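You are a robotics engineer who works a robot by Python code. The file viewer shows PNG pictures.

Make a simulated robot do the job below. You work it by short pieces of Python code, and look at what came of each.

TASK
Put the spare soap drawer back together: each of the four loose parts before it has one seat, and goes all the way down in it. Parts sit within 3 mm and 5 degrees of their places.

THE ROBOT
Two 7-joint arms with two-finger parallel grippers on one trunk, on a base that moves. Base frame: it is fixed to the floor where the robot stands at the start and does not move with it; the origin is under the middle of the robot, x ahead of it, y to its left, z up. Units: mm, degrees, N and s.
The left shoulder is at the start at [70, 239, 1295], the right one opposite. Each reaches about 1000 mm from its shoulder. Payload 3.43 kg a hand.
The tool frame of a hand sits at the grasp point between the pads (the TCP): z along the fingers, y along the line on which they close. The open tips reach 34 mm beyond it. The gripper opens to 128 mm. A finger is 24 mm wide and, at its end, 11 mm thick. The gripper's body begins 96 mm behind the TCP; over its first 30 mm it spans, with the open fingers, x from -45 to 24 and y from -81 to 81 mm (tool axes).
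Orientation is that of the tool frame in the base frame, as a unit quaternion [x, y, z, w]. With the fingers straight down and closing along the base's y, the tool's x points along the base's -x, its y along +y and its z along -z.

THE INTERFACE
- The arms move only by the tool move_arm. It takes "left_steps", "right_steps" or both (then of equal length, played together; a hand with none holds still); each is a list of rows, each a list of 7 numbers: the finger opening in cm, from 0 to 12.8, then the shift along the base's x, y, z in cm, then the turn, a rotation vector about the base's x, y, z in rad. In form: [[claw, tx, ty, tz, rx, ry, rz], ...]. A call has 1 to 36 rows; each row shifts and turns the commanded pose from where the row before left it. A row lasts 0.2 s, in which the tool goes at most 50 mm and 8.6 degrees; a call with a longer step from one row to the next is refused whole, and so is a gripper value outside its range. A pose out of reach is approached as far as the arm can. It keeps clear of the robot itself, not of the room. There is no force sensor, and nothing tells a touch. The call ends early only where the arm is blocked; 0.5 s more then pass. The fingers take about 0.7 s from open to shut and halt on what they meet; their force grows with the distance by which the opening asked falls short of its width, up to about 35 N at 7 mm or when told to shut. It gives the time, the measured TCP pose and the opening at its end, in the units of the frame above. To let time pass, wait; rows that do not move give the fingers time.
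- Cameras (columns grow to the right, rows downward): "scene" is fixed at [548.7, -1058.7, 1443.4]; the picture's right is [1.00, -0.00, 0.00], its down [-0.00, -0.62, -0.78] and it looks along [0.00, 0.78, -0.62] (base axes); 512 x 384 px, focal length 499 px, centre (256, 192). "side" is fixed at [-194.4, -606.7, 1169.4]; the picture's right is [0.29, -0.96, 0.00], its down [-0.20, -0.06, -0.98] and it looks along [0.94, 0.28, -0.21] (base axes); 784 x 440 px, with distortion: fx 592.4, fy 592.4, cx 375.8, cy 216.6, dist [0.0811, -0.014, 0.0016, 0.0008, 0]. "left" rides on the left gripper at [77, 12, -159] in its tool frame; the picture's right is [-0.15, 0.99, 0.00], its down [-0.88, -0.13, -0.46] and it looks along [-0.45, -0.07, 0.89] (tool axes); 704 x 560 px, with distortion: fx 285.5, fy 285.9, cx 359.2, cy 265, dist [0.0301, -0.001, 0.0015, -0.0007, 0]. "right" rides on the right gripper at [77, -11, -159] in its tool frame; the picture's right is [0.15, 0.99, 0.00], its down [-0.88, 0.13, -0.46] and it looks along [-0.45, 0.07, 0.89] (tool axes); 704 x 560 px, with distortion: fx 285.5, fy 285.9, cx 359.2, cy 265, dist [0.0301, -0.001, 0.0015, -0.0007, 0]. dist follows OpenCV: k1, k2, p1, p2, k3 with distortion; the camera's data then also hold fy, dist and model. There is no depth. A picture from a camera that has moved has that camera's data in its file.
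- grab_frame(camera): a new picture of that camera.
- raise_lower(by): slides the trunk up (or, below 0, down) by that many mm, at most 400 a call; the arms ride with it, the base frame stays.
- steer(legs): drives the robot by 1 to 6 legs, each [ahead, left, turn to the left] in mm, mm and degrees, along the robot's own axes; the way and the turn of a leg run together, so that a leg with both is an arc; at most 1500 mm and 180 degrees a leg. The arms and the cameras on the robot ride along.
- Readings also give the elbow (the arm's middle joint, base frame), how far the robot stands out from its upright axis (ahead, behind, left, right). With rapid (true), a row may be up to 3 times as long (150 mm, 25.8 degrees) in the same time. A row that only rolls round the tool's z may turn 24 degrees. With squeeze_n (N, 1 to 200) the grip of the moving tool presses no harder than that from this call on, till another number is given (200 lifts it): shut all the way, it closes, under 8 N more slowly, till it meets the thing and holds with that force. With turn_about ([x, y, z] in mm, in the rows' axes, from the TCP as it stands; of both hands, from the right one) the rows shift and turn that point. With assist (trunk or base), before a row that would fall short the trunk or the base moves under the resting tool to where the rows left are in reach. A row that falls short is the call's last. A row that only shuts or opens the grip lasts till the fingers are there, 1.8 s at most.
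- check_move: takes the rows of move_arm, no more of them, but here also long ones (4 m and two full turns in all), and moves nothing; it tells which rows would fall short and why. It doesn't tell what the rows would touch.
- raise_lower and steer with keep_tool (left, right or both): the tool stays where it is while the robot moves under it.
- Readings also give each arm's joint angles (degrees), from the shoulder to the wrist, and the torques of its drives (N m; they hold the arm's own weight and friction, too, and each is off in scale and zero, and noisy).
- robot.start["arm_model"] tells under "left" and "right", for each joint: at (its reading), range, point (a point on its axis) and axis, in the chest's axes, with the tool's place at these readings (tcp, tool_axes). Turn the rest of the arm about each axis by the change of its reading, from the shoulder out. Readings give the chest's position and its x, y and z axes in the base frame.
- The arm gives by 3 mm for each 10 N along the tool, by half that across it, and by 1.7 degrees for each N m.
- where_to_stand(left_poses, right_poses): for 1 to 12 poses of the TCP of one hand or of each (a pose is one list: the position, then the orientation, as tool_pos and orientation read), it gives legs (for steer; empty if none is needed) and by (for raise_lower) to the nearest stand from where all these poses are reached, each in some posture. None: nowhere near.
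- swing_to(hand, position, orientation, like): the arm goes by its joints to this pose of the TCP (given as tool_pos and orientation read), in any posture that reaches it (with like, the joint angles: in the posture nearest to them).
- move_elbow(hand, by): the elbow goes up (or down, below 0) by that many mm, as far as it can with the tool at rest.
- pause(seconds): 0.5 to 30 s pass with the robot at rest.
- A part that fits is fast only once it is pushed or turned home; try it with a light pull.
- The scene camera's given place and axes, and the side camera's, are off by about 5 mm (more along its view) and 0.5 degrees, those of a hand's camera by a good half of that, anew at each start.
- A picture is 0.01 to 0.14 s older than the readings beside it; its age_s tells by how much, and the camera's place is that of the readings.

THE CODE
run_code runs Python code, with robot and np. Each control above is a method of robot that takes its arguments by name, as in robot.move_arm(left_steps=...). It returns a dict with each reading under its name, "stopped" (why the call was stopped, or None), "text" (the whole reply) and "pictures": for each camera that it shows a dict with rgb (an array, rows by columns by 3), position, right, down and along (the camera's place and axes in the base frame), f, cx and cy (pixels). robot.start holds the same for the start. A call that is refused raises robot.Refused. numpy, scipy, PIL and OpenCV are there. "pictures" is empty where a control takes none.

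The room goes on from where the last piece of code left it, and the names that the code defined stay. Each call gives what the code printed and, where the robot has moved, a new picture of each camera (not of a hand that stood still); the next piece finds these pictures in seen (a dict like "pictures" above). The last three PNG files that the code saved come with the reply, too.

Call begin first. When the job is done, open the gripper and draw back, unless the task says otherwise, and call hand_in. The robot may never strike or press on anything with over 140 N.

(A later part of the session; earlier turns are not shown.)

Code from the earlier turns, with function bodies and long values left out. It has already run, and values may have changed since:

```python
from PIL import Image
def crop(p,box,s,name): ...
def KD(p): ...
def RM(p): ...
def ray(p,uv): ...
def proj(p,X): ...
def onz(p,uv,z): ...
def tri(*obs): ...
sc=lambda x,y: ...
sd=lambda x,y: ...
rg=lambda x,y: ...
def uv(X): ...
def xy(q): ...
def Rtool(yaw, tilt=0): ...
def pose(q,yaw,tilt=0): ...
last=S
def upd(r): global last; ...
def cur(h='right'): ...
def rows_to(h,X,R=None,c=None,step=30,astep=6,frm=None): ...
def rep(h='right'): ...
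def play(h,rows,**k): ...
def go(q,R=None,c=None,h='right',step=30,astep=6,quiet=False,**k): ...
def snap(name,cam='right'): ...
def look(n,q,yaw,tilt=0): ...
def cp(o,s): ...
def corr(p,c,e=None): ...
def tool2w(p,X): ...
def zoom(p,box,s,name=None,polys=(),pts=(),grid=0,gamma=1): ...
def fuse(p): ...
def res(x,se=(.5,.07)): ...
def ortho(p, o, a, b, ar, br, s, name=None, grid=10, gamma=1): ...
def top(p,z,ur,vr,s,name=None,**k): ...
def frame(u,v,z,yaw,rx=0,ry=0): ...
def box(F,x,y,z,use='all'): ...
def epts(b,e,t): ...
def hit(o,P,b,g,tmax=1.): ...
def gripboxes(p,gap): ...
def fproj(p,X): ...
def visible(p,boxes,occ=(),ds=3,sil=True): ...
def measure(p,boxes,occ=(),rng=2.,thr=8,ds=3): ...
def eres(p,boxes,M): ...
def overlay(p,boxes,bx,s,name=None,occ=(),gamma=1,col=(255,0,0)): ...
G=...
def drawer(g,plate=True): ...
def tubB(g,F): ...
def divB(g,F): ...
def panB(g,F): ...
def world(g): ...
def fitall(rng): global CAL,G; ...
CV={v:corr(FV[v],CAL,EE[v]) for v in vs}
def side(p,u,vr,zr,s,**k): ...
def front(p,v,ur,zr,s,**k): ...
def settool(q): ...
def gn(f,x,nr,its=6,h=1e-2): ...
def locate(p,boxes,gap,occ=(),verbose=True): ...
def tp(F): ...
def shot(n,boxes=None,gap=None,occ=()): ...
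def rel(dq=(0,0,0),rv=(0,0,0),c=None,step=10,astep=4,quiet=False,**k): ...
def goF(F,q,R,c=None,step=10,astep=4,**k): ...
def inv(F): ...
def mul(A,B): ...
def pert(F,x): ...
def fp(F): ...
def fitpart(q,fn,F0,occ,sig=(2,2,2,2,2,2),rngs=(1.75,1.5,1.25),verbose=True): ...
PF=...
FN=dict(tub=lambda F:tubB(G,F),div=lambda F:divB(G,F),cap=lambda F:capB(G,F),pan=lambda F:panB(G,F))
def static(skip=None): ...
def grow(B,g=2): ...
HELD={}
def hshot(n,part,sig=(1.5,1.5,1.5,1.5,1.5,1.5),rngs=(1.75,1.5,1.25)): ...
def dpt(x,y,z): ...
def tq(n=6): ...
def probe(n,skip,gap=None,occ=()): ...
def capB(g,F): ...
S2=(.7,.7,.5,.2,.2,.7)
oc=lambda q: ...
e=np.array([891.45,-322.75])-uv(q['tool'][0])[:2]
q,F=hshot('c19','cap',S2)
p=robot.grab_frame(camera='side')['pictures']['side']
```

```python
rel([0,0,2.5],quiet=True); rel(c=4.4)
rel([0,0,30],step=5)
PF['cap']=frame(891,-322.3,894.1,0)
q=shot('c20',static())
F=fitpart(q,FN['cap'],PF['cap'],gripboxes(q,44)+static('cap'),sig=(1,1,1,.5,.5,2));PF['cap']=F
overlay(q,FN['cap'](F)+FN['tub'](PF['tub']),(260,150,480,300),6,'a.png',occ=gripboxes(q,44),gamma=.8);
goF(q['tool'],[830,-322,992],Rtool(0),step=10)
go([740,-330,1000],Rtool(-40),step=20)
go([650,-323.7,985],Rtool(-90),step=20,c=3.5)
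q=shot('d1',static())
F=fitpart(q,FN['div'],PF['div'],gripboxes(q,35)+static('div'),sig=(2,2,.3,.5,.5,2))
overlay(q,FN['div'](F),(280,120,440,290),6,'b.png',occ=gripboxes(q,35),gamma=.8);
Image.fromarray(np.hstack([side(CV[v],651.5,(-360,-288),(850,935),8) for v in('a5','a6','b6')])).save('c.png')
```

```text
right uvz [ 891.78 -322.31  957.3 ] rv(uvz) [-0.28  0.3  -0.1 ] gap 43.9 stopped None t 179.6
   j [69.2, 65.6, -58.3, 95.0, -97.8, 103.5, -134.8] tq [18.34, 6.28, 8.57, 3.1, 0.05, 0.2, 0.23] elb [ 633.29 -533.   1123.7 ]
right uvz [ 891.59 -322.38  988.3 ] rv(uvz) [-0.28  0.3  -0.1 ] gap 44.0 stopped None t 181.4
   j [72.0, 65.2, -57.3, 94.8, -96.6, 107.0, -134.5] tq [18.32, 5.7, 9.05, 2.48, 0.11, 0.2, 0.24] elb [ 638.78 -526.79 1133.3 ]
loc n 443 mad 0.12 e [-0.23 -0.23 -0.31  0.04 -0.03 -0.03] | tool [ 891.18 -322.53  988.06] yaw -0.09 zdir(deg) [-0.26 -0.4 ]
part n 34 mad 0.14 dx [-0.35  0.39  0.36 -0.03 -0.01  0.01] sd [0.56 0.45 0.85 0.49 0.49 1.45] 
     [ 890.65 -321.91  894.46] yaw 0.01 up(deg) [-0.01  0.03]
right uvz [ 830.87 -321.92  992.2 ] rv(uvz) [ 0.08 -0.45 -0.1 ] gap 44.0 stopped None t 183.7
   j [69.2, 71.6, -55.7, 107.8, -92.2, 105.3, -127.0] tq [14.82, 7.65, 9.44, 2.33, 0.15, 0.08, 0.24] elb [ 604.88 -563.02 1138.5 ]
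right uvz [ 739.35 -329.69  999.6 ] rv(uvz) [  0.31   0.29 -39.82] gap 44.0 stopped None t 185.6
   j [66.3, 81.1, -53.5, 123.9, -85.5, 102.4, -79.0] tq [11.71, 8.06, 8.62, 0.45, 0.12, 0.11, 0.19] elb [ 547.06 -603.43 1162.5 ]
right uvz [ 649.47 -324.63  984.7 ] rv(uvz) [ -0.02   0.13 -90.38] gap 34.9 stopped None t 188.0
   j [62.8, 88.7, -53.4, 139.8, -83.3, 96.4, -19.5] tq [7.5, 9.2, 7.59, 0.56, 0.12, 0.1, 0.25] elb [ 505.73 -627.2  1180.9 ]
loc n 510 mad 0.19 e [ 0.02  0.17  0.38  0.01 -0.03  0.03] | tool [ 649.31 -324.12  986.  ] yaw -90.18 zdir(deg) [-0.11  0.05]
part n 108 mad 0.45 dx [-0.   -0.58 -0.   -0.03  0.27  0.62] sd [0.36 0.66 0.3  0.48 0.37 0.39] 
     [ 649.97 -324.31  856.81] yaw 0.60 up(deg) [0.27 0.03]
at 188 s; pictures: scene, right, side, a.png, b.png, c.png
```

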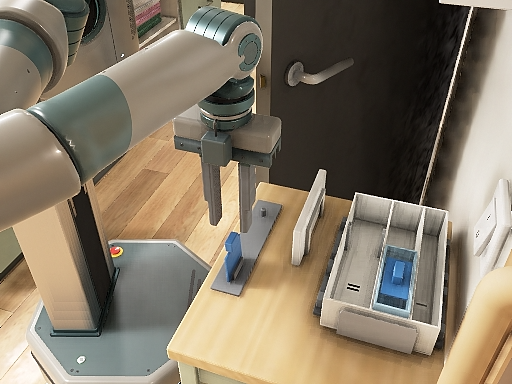

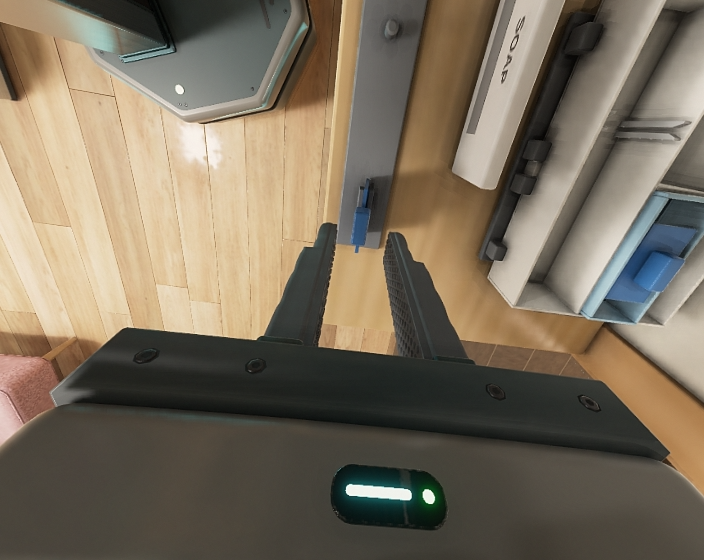

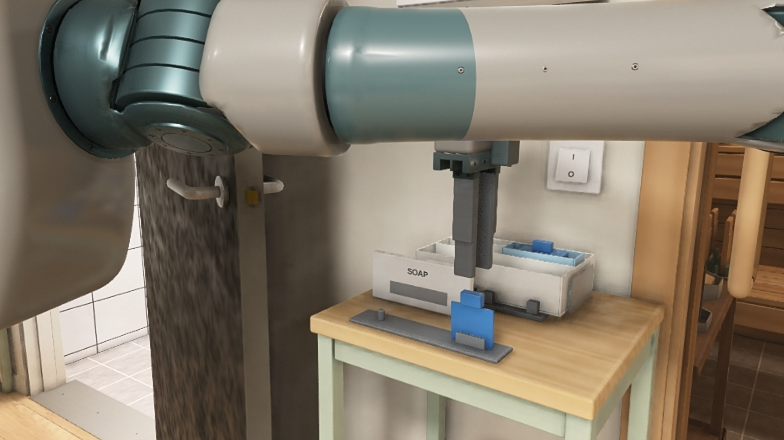

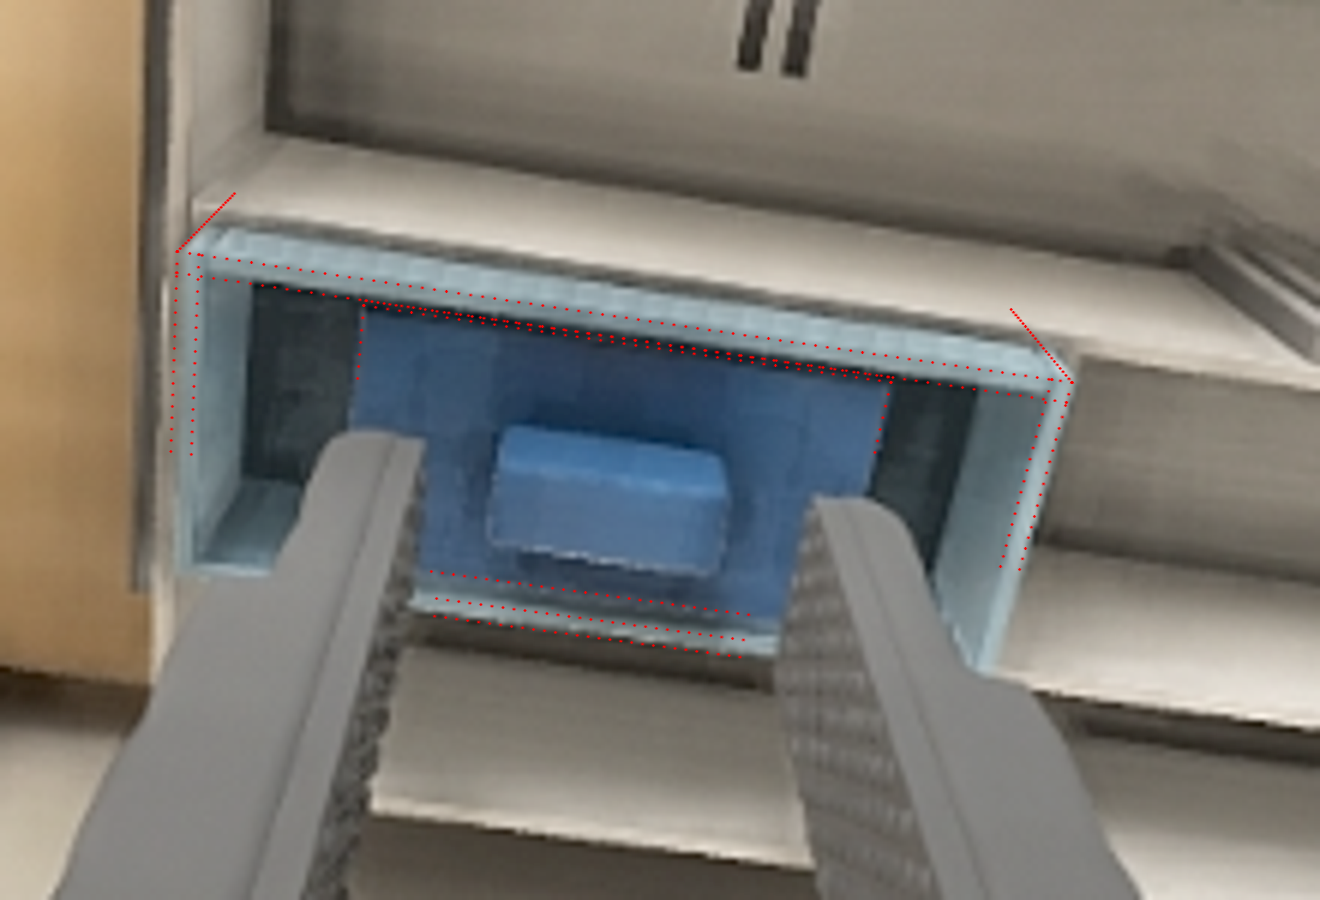

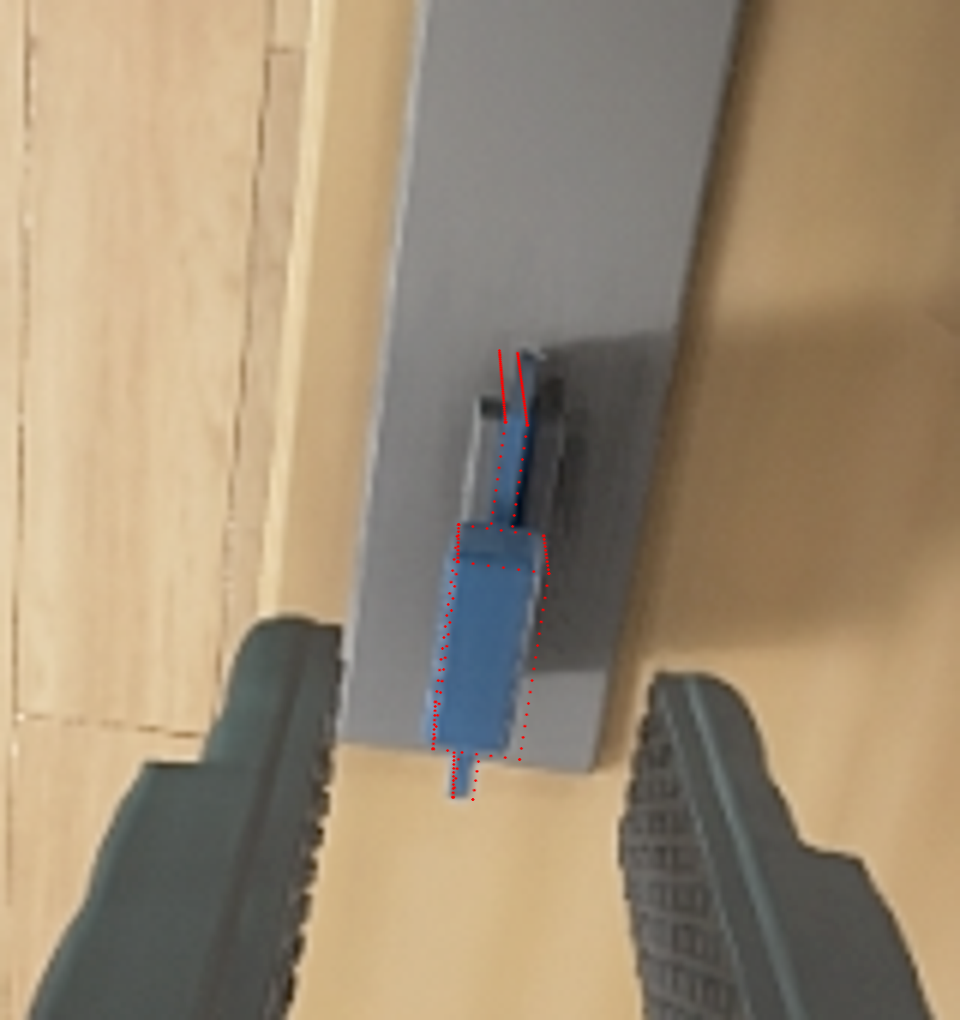

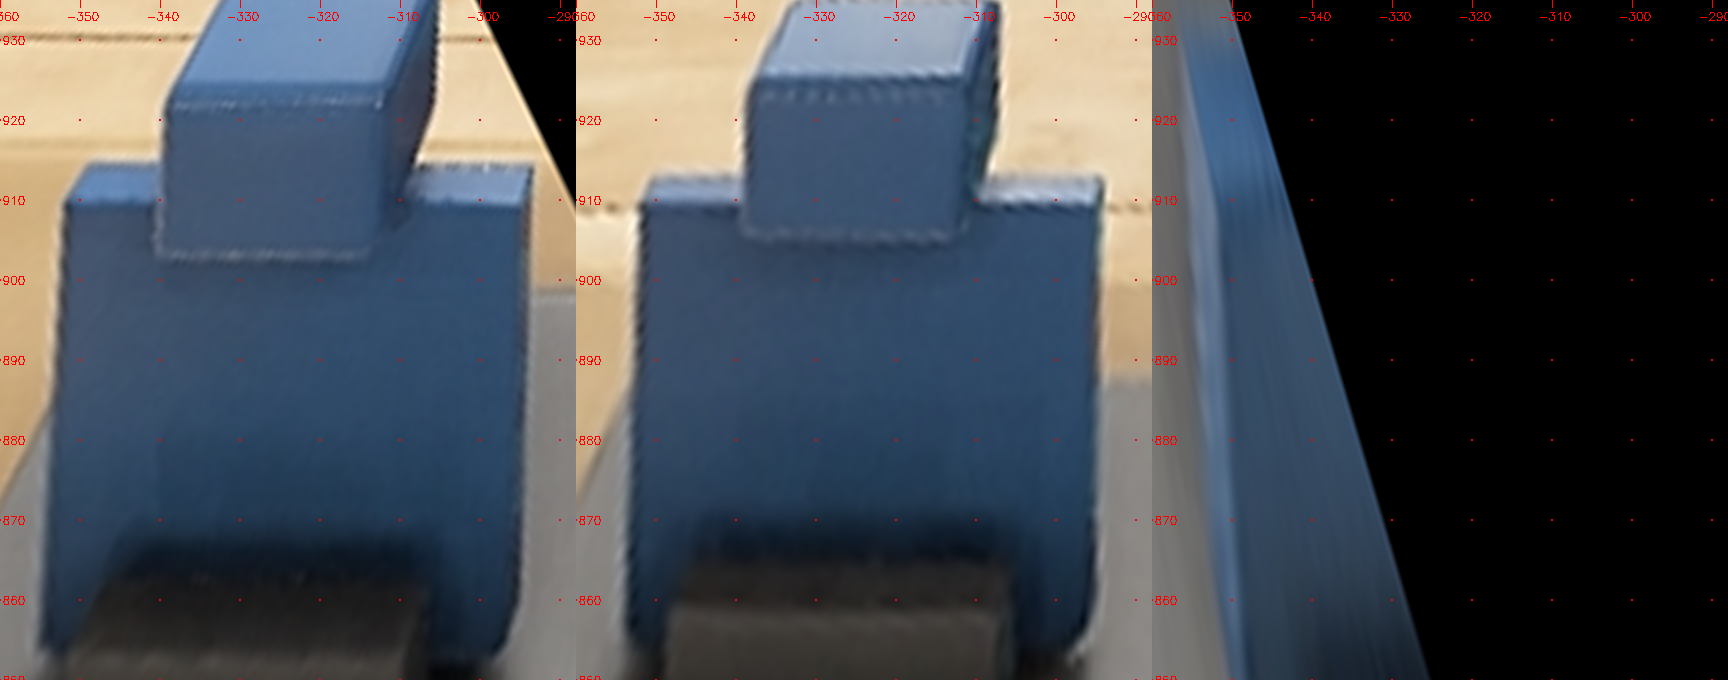

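```python
def fitshape(vlist,fn,F0,keys,occf,sig,rngs=(2,1.5,1.25,1.25)):
    x=np.concatenate([np.zeros(6),[G[k] for k in keys]]);x0=x.copy();sg=np.concatenate([sig,[2]*len(keys)])
    def mk(x):
        g=dict(G);g.update(zip(keys,x[6:]));return fn(g,pert(F0,x[:6]))
    for rng in rngs:
        Ms=[measure(CV[v],mk(x),occf(v),rng=rng,ds=1.5) for v in vlist];nr=sum(len(m[2]) for M in Ms for m in M)
        f=lambda x:np.concatenate([eres(CV[v],mk(x),M)/.5 for v,M in zip(vlist,Ms)]+[(x-x0)/sg])
        x,sd=gn(f,x,nr)
    print('n',nr,'mad',np.median(np.abs(f(x)[:nr]))*.5,dict(zip(keys,x[6:].round(2))),sd,*fp(pert(F0,x[:6])))
    return pert(F0,x[:6]),dict(zip(keys,x[6:]))
for v in CV:
    if v.startswith('a'): settool(CV[v])
stand=[box(frame(653.15,-323.7,856.8,0),(-6.5,6.5),(-20,20),(0,14),None)]
def divB(g,F):
    return [box(F,(-g['it']/2,g['it']/2),(-g['iW']/2,g['iW']/2),(4,g['iH']),'nobot'),box(F,(-g['itt']/2,g['itt']/2),(-g['itw']/2,g['itw']/2),(g['iH'],g['iT']))]
vl=['a1','a5','a6','a9','a10','a11','a12','a13','c1','c2','c5','b11','d1']
F,gg=fitshape(vl,divB,frame(653.8,-323.7,856.8,0,0,-3.8),['iW','it','iH','iT','itw','itt'],lambda v:gripboxes(CV[v],128 if v[0] in 'ab' else 40)+stand,[2,2,.01,2,2,2])
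G.update(gg);PF['div']=F
Image.fromarray(np.hstack([overlay(CV['d1'],FN['div'](F),(330,165,400,265),8),overlay(CV['a6'],FN['div'](F),(90,155,190,255),8)])).save('a.png')
overlay(CV['c2'],FN['div'](F),(75,170,235,250),8,'b.png');
```

```text
n 1444 mad 0.16195732724533918 {'iW': np.float64(57.13), 'it': np.float64(2.99), 'iH': np.float64(52.74), 'iT': np.float64(69.88), 'itw': np.float64(26.76), 'itt': np.float64(11.13)} [0.09 0.13 0.01 0.14 0.1  0.08 0.17 0.1  0.15 0.11 0.15 0.09] [ 652.87 -323.68  856.8 ] yaw -0.08 up(deg) [-3.15 -0.11]
at 188 s; pictures: a.png, b.png
```

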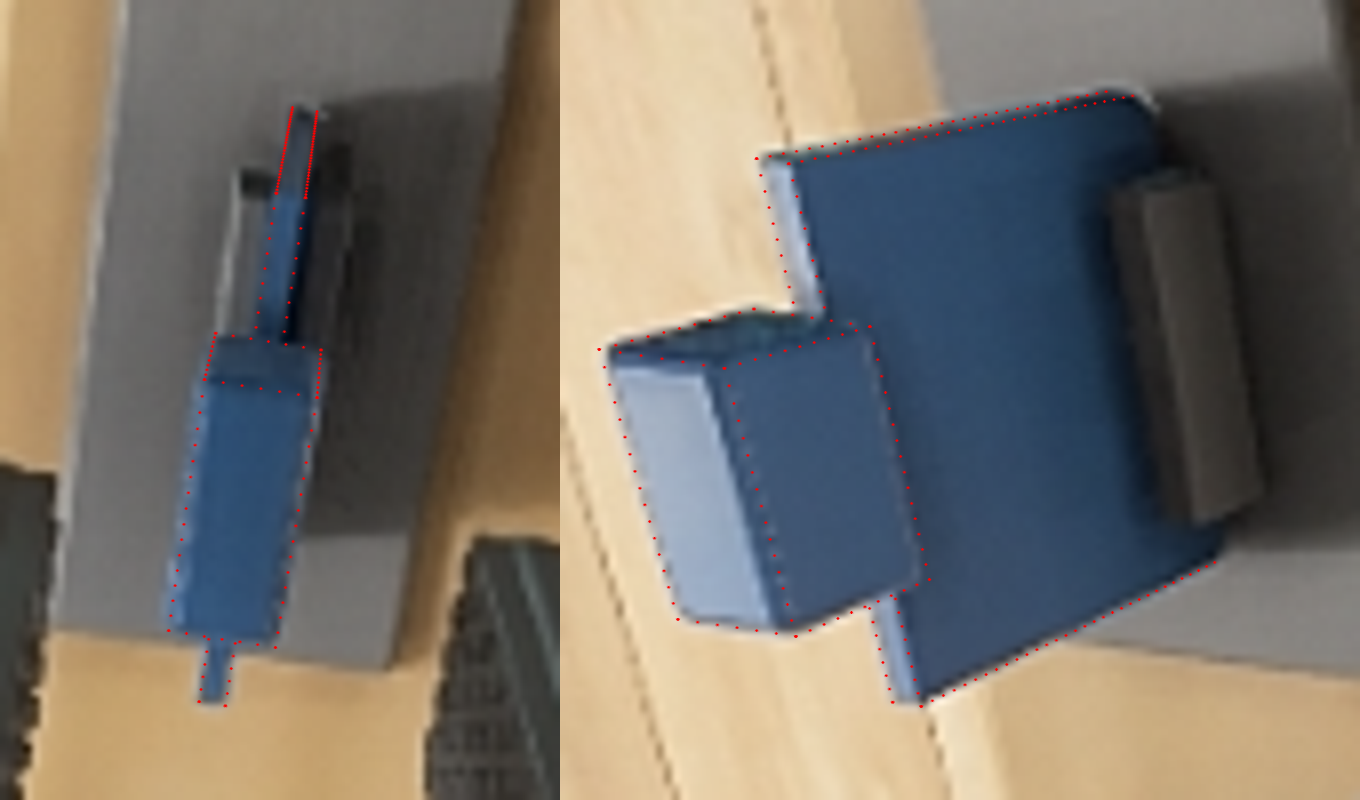

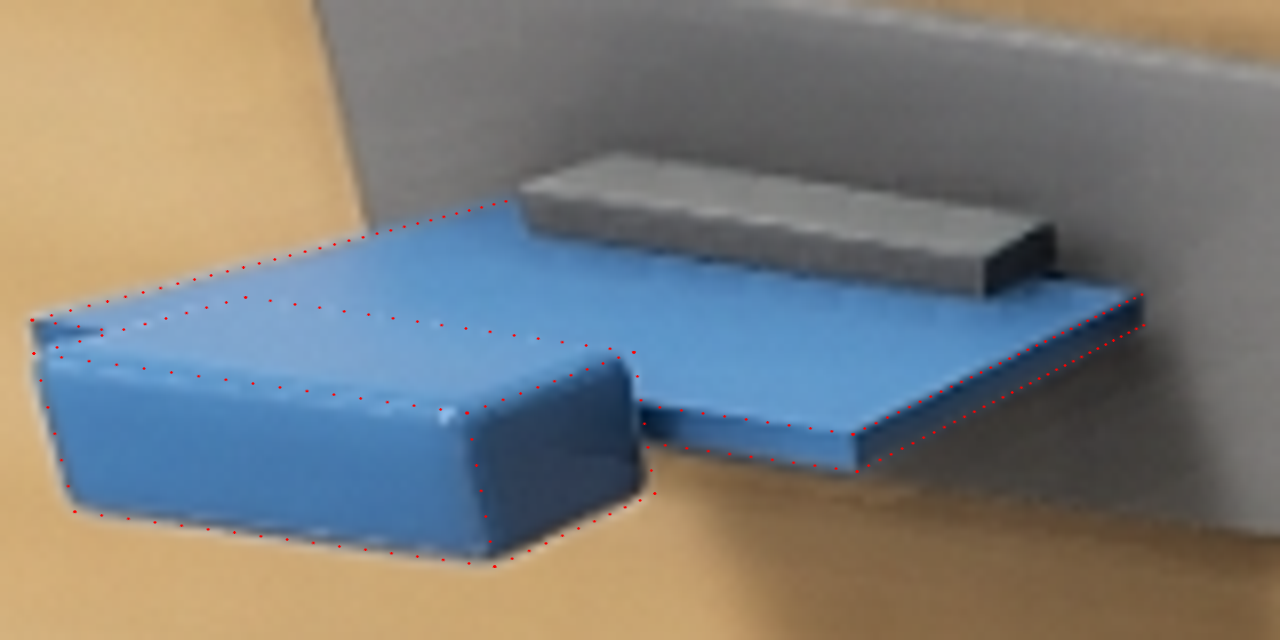

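```python
q=CV['d1']
goF(q['tool'],[652.6,-323.7,943],Rtool(-90),c=3.0,step=6)
q=shot('d2',static())
e=np.array([652.6,-323.7,942.2])-uv(q['tool'][0]);print(e)
rel(e*[.8,.8,1],quiet=True)
rel(c=0)
q=shot('d3',static('div'),occ=grow(FN['div'](PF['div']),5))
F=fitpart(q,FN['div'],frame(652.9,-323.7,856.8,0),gripboxes(q,11)+stand,sig=(1,1,.3,1,1,1));HELD['div']=mul(inv(q['tool']),F);print(HELD['div'][0])
rel([0,0,8],step=2)
q,F=hshot('d4','div',(.7,.7,.5,.5,.5,.5))
overlay(q,FN['div'](F),(310,160,420,290),8,'a.png',occ=gripboxes(q,11),gamma=.8);
p=robot.grab_frame(camera='side')['pictures']['side'];crop(p,(420,260,530,370),8,'b.png')
```

```text
right uvz [ 653.08 -325.61  942.7 ] rv(uvz) [ -0.04   0.25 -90.16] gap 29.7 stopped None t 190.5
   j [57.7, 89.0, -57.3, 139.6, -90.0, 90.5, -20.4] tq [6.59, 11.17, 7.25, 1.62, 0.0, -0.05, 0.17] elb [ 504.34 -631.17 1175.8 ]
loc n 393 mad 0.25 e [-0.39  0.44 -0.02  0.09  0.03 -0.16] | tool [ 652.51 -324.37  943.33] yaw -90.07 zdir(deg) [-0.09  0.08]
[ 0.09  0.67 -1.13]
right uvz [ 653.61 -324.37  941.3 ] rv(uvz) [ -0.17   0.23 -89.65] gap 10.7 stopped None t 192.0
   j [57.5, 88.9, -57.4, 139.6, -90.1, 90.4, -20.8] tq [7.06, 10.04, 7.14, 1.26, 0.11, 0.07, 0.14] elb [ 504.34 -631.17 1175.8 ]
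loc n 266 mad 0.11 e [-0.04  0.15  0.23 -0.03 -0.04 -0.01] | tool [ 652.58 -323.92  941.86] yaw -89.67 zdir(deg) [-0.38  0.12]
part n 46 mad 0.11 dx [ 0.16  0.14  0.01 -0.01 -0.3   0.15] sd [0.48 0.73 0.3  0.7  0.56 0.47] 
     [ 653.06 -323.56  856.81] yaw 0.15 up(deg) [-0.3   0.01]
[ 0.18  1.04 85.05]
right uvz [ 654.38 -325.38  949.8 ] rv(uvz) [ -0.17   0.23 -89.65] gap 10.7 stopped None t 193.7
   j [58.2, 88.9, -56.5, 139.5, -88.9, 91.4, -20.9] tq [7.34, 10.1, 8.07, 1.47, 0.1, 0.12, 0.22] elb [ 502.28 -631.02 1175.5 ]
loc n 362 mad 0.26 e [-0.77  1.28  0.29  0.02  0.02 -0.17] | tool [ 652.82 -323.91  950.06] yaw -89.55 zdir(deg) [-0.17  0.08]
part n 45 mad 0.19 dx [-0.21 -0.05  0.02 -0.03  0.15  0.06] sd [0.33 0.49 0.48 0.42 0.37 0.42] 
     [ 653.39 -323.66  865.03] yaw 0.34 up(deg) [-0.36  0.08]
    in tool [ 0.13  0.82 85.03]
at 194 s; pictures: scene, right, side, a.png, b.png
```

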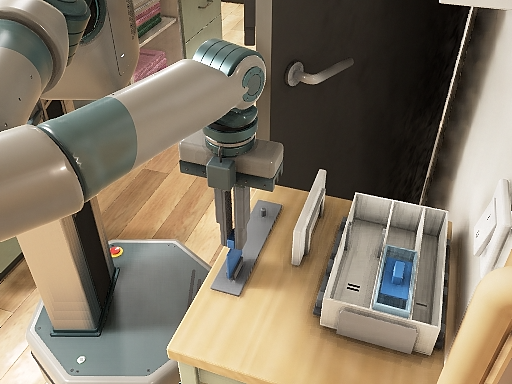

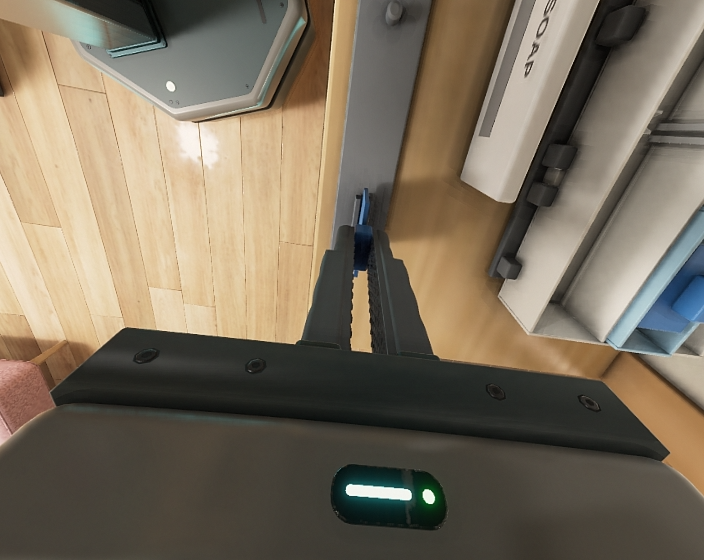

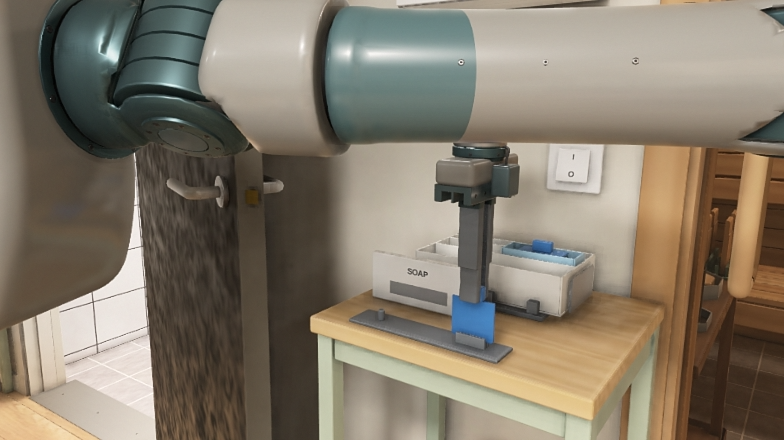

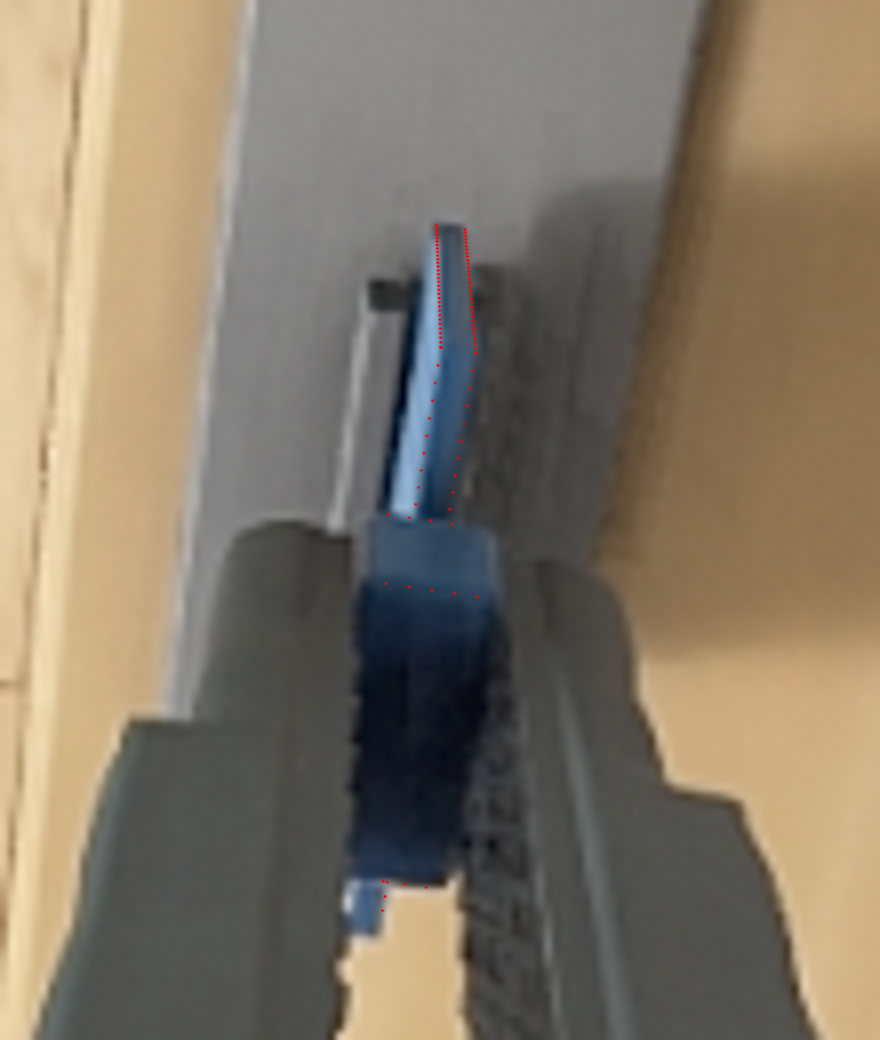

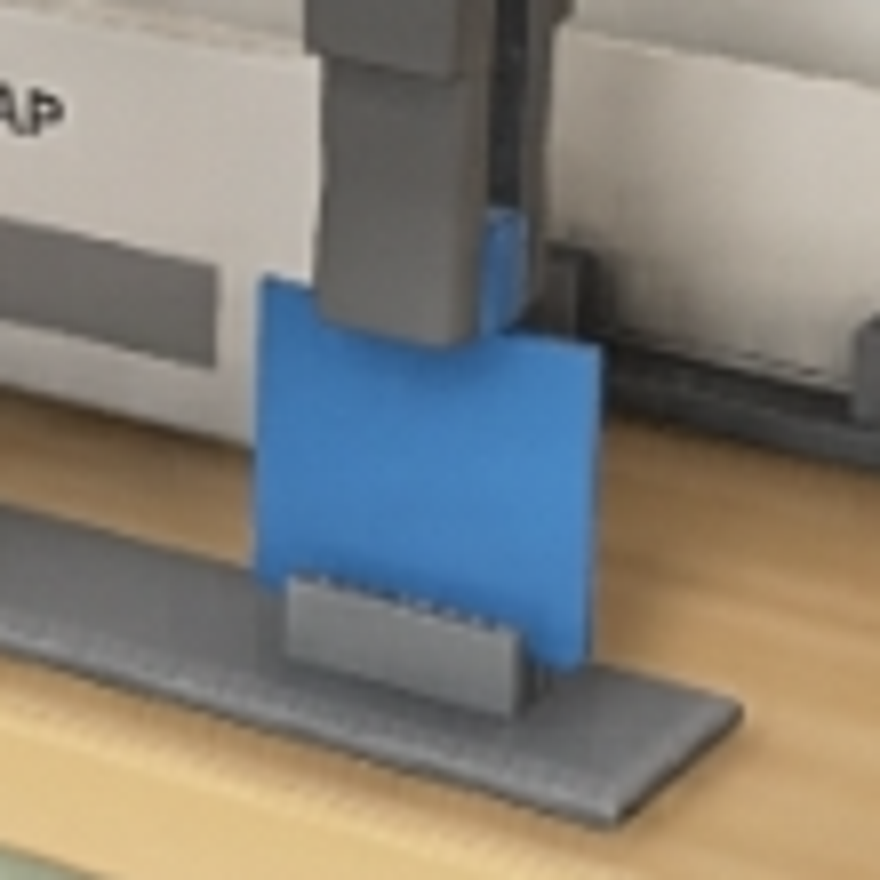

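```python
S3=(.5,.5,.3,.3,.3,.3)
rel([0,0,18],step=3)
q,F=hshot('d5','div',S3)
goF(q['tool'],[700,-335,970],Rtool(-45),step=6,astep=2.5)
q,F=hshot('d6','div',S3); assert last['right_finger_gap']>9
goF(q['tool'],[745,-310,985],Rtool(0),step=6,astep=2.5)
q,F=hshot('d7','div',S3); assert last['right_finger_gap']>9
goF(q['tool'],[760,-300,1010],Rtool(0),step=6)
go([810,-290,1010],Rtool(0),step=8)
SL=dpt((-G['dW']/2+G['dt']+G['w1']-G['dt']/2)/2,160,865);print(SL)
go([SL[0],SL[1]-.6,1009],Rtool(0),step=8)
q,F=hshot('d8','div',S3)
overlay(q,FN['div'](F)+drawer(G),(300,150,430,290),8,'a.png',occ=gripboxes(q,11),gamma=.8);
p=robot.grab_frame(camera='side')['pictures']['side'];crop(p,(410,180,550,290),8,'b.png')
p=robot.grab_frame(camera='scene')['pictures']['scene'];crop(p,(320,170,430,280),8,'c.png')
```

```text
right uvz [ 653.07 -324.66  967.1 ] rv(uvz) [ -0.29   0.21 -89.65] gap 10.7 stopped None t 195.7
   j [60.0, 88.7, -54.4, 139.4, -86.1, 94.0, -20.7] tq [7.7, 9.44, 7.71, 1.14, 0.12, 0.21, 0.27] elb [ 503.72 -628.74 1177.7 ]
loc n 421 mad 0.3 e [ 0.07  0.59 -0.    0.04  0.05 -0.04] | tool [ 652.63 -323.6   967.88] yaw -89.61 zdir(deg) [-0.2  0.1]
part n 48 mad 0.22 dx [ 0.06 -0.01  0.01  0.    0.04 -0.03] sd [0.26 0.36 0.29 0.27 0.27 0.27] 
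     [ 653.22 -323.32  882.85] yaw 0.24 up(deg) [-0.29  0.05]
    in tool [ 0.12  0.88 85.03]
right uvz [ 701.65 -336.57  969.1 ] rv(uvz) [  0.17  -0.33 -45.37] gap 10.7 stopped None t 200.3
   j [59.2, 86.3, -52.8, 131.3, -87.6, 95.9, -71.2] tq [9.04, 10.53, 8.68, 0.9, -0.02, 0.2, 0.18] elb [ 515.83 -620.89 1171.2 ]
loc n 458 mad 0.09 e [-0.67  0.32  0.14 -0.02 -0.14  0.01] | tool [ 700.42 -336.27  969.43] yaw -45.33 zdir(deg) [ 0.25 -0.06]
part n 46 mad 0.11 dx [-0.07 -0.22  0.01 -0.01  0.03  0.05] sd [0.33 0.26 0.29 0.25 0.26 0.27] 
     [ 701.27 -335.87  884.42] yaw 44.58 up(deg) [-0.68 -0.16]
    in tool [ 0.02  0.68 85.01]
right uvz [ 745.86 -309.8   984.1 ] rv(uvz) [-0.19 -0.26  0.14] gap 10.7 stopped None t 205.2
   j [62.0, 77.3, -50.3, 124.1, -88.5, 103.4, -116.3] tq [12.56, 8.78, 8.21, 1.06, 0.17, 0.24, 0.12] elb [ 567.12 -590.11 1141.3 ]
loc n 374 mad 0.16 e [-0.05 -0.35 -0.26  0.03  0.01  0.04] | tool [ 746.64 -309.83  983.99] yaw -0.04 zdir(deg) [ 0.1  -0.13]
part n 46 mad 0.08 dx [-0.02 -0.01 -0.   -0.04 -0.02  0.01] sd [0.37 0.24 0.29 0.25 0.27 0.28] 
     [ 746.75 -309.35  898.97] yaw 89.88 up(deg) [-0.27 -0.29]
    in tool [ 0.04  0.67 85.02]
right uvz [ 759.77 -300.39 1009.9 ] rv(uvz) [-0.09 -0.13  0.01] gap 10.7 stopped None t 207.3
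   j [65.5, 74.0, -49.0, 121.2, -86.9, 108.1, -115.7] tq [13.78, 7.52, 8.75, 1.26, 0.13, 0.22, 0.18] elb [ 587.85 -575.94 1141.4 ]
right uvz [ 810.64 -291.22 1009.2 ] rv(uvz) [0.4  0.41 0.01] gap 10.7 stopped None t 209.2
   j [72.5, 69.3, -55.8, 111.7, -88.8, 108.5, -120.3] tq [16.26, 5.81, 9.06, 1.68, -0.01, -0.01, 0.14] elb [ 618.98 -550.48 1139.4 ]
[ 835.32 -223.77  865.  ]
right uvz [ 834.78 -223.13 1008.2 ] rv(uvz) [-0.06 -0.36  0.01] gap 10.7 stopped None t 211.4
   j [81.8, 61.5, -68.2, 108.1, -89.7, 104.9, -115.3] tq [18.37, 2.68, 9.46, 1.55, -0.04, 0.06, 0.22] elb [ 663.21 -505.85 1160.8 ]
loc n 425 mad 0.35 e [ 0.27 -0.35  0.39  0.09 -0.02 -0.01] | tool [ 834.75 -223.82 1009.74] yaw -0.01 zdir(deg) [ 0.33 -0.11]
part n 47 mad 0.06 dx [-0.07 -0.03 -0.02 -0.05 -0.04  0.02] sd [0.36 0.24 0.29 0.25 0.27 0.28] 
     [ 835.13 -223.35  924.7 ] yaw 89.93 up(deg) [-0.54 -0.26]
    in tool [ 0.11  0.64 85.04]
at 212 s; pictures: scene, right, side, a.png, b.png, c.png
```

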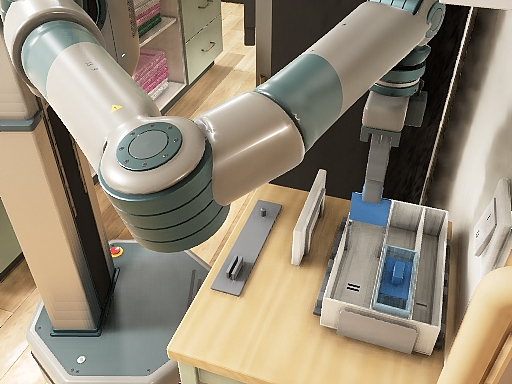

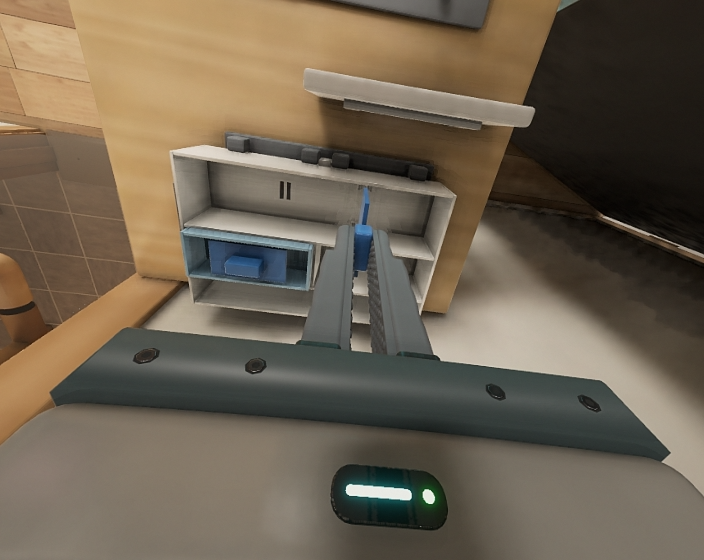

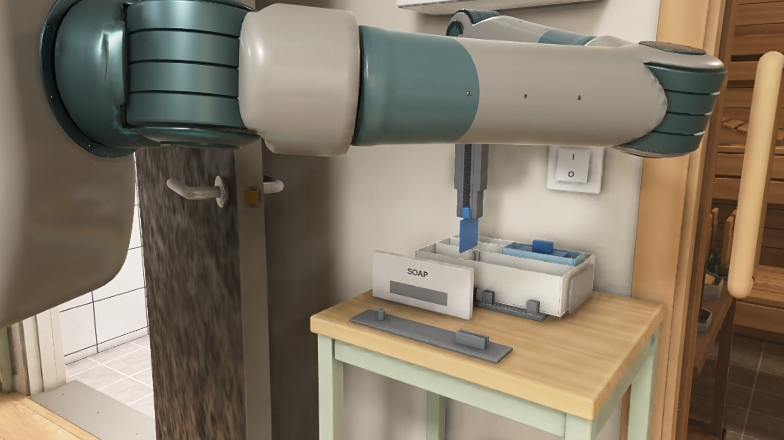

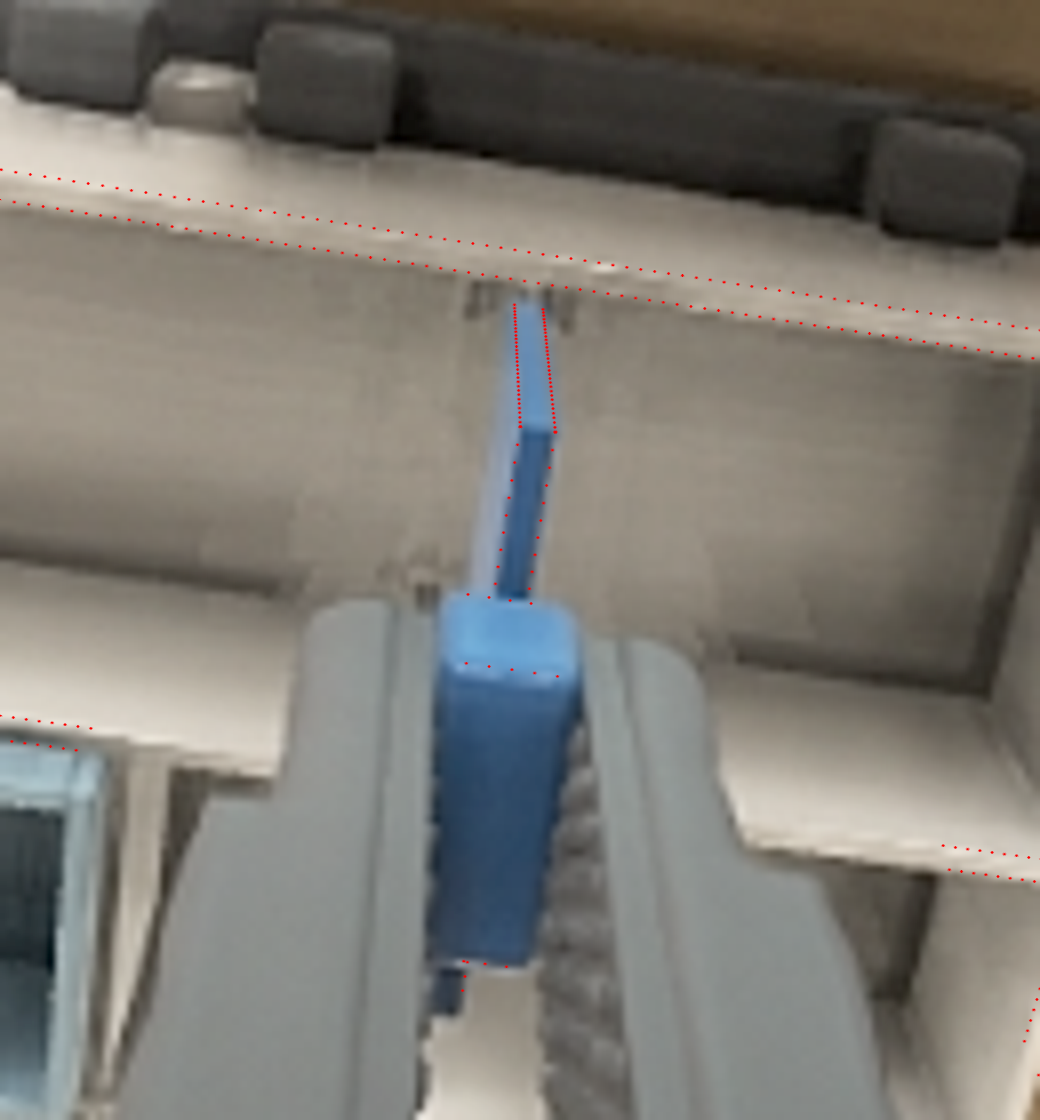

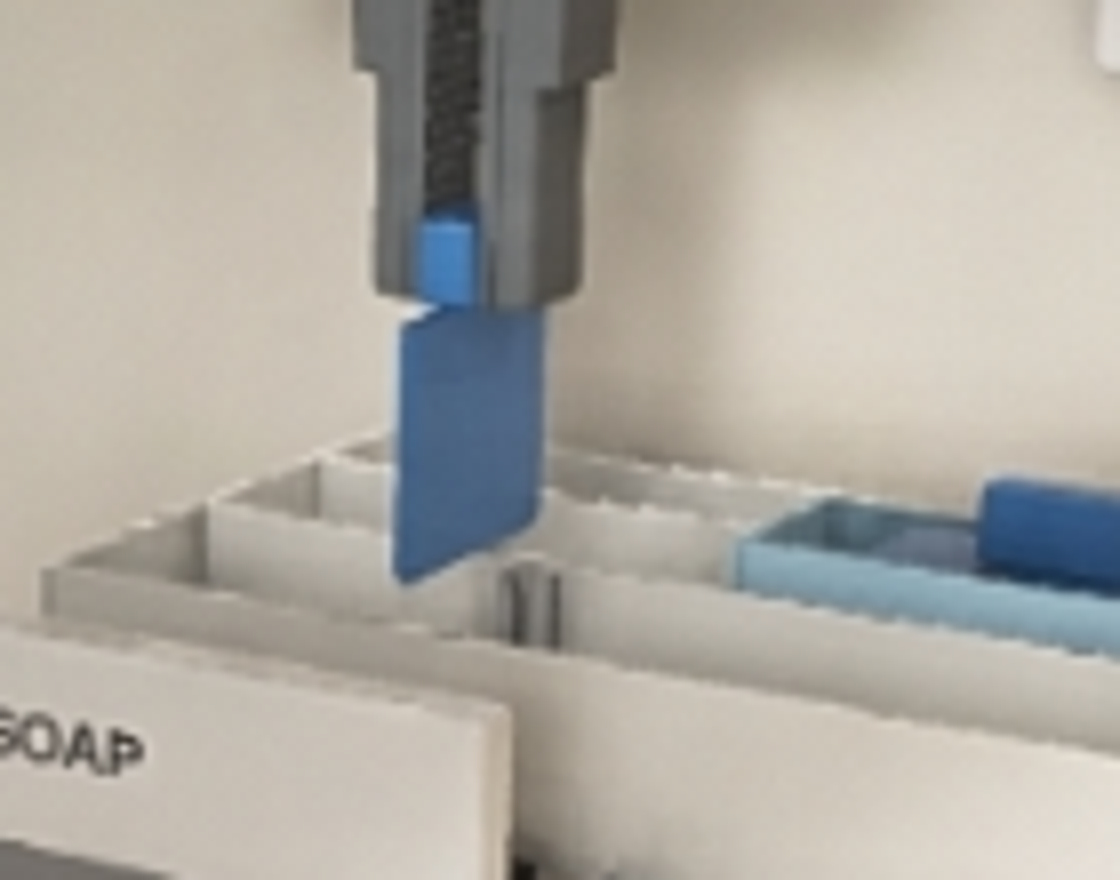

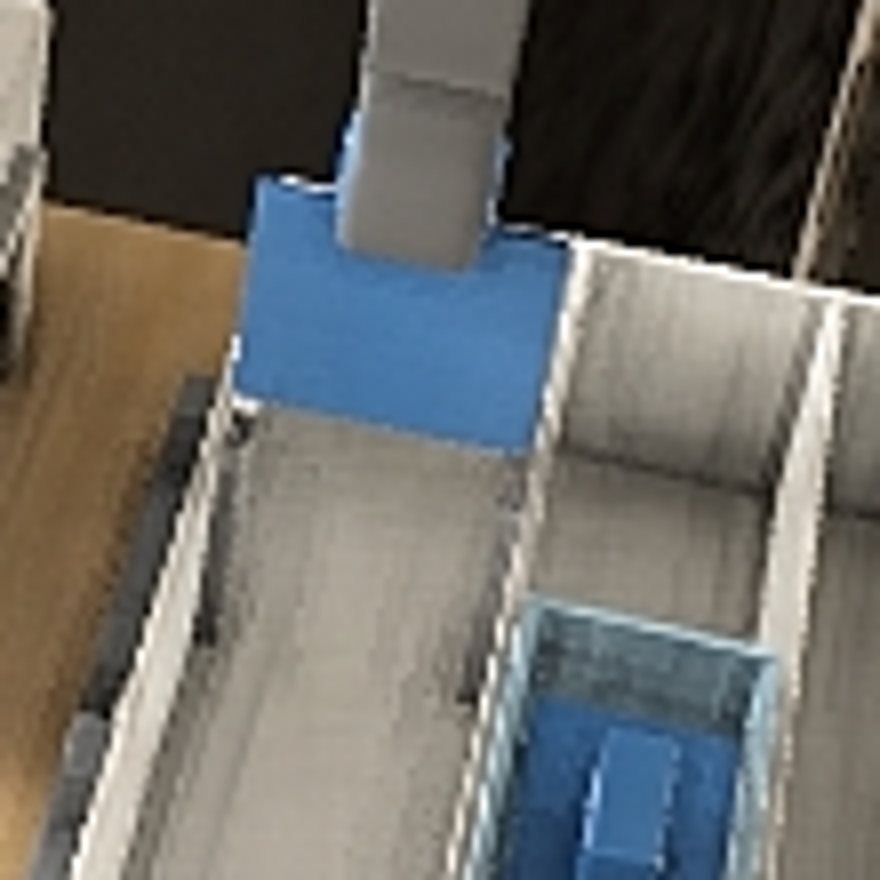

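```python
rel([0.8,0,-3.5],[-.2,.45,0],step=2)
q,F=hshot('d9','div',S3)
e=SL-uv(F[0]);print(e)
rel([e[0]*.7,e[1]*.7,-2],step=2,quiet=True)
rel([0,0,-5],step=1.25)
q,F=hshot('d10','div',S3);print(tq(3))
e=SL-uv(F[0]);print(e)
rel([np.clip(e[0]*.6,-.6,.6),np.clip(e[1]*.6,-.6,.6),-6],step=1.5)
q,F=hshot('d11','div',S3);print(tq(3))
overlay(q,FN['div'](F)+drawer(G),(300,150,430,290),8,'a.png',occ=gripboxes(q,11),gamma=.8);
p=robot.grab_frame(camera='side')['pictures']['side'];crop(p,(410,180,550,290),8,'b.png')
```

```text
right uvz [ 836.45 -222.45 1006.8 ] rv(uvz) [-0.06  0.34 -0.1 ] gap 10.7 stopped None t 212.7
   j [81.5, 61.3, -68.4, 107.4, -89.7, 104.9, -115.6] tq [18.45, 3.1, 9.09, 1.46, -0.06, -0.01, 0.2] elb [ 663.15 -502.59 1158.8 ]
loc n 412 mad 0.35 e [ 0.12 -0.66 -0.47  0.11 -0.04 -0.03] | tool [ 836.38 -223.55 1005.79] yaw -0.01 zdir(deg) [-0.25 -0.34]
part n 47 mad 0.05 dx [-0.03 -0.02 -0.01 -0.04 -0.03  0.01] sd [0.36 0.24 0.29 0.25 0.27 0.28] 
     [ 835.86 -223.43  920.75] yaw 89.94 up(deg) [0.01 0.01]
    in tool [ 0.15  0.62 85.05]
[ -0.54  -0.33 -55.75]
right uvz [ 835.16 -223.32  999.4 ] rv(uvz) [-0.06  0.34 -0.1 ] gap 10.7 stopped None t 215.0
   j [80.9, 61.4, -68.6, 107.6, -90.2, 104.3, -115.6] tq [18.48, 2.47, 9.18, 2.0, -0.03, 0.09, 0.16] elb [ 662.48 -501.87 1156.9 ]
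loc n 415 mad 0.38 e [ 0.65 -0.51 -0.26  0.09  0.   -0.03] | tool [ 835.78 -223.26  999.4 ] yaw -0.02 zdir(deg) [-0.19 -0.24]
part n 47 mad 0.08 dx [-0.04 -0.03 -0.01 -0.05 -0.03  0.02] sd [0.36 0.23 0.29 0.24 0.27 0.28] 
     [ 835.32 -223.02  914.35] yaw 89.96 up(deg) [-0.08 -0.05]
    in tool [ 0.18  0.59 85.06]
[18.91  2.56  9.26  1.6   0.05  0.1   0.19]
[ -0.    -0.75 -49.35]
right uvz [ 835.32 -223.16  992.5 ] rv(uvz) [-0.06  0.34 -0.1 ] gap 10.7 stopped None t 218.3
   j [80.3, 61.5, -68.7, 107.7, -90.6, 103.7, -115.7] tq [18.22, 2.55, 9.17, 2.08, -0.07, 0.04, 0.18] elb [ 661.74 -503.71 1155.6 ]
loc n 408 mad 0.34 e [ 0.58 -0.05  0.33  0.07  0.02 -0.04] | tool [ 836.25 -223.78  993.4 ] yaw -0.01 zdir(deg) [-0.28 -0.24]
part n 47 mad 0.05 dx [ 0.03 -0.04 -0.   -0.03 -0.    0.02] sd [0.36 0.24 0.29 0.25 0.27 0.29] 
     [ 835.68 -223.6   908.34] yaw 89.98 up(deg) [ 0.01 -0.01]
    in tool [ 0.15  0.55 85.06]
[18.77  2.76  9.38  1.6   0.08  0.12  0.21]
at 220 s; pictures: scene, right, side, a.png, b.png
```

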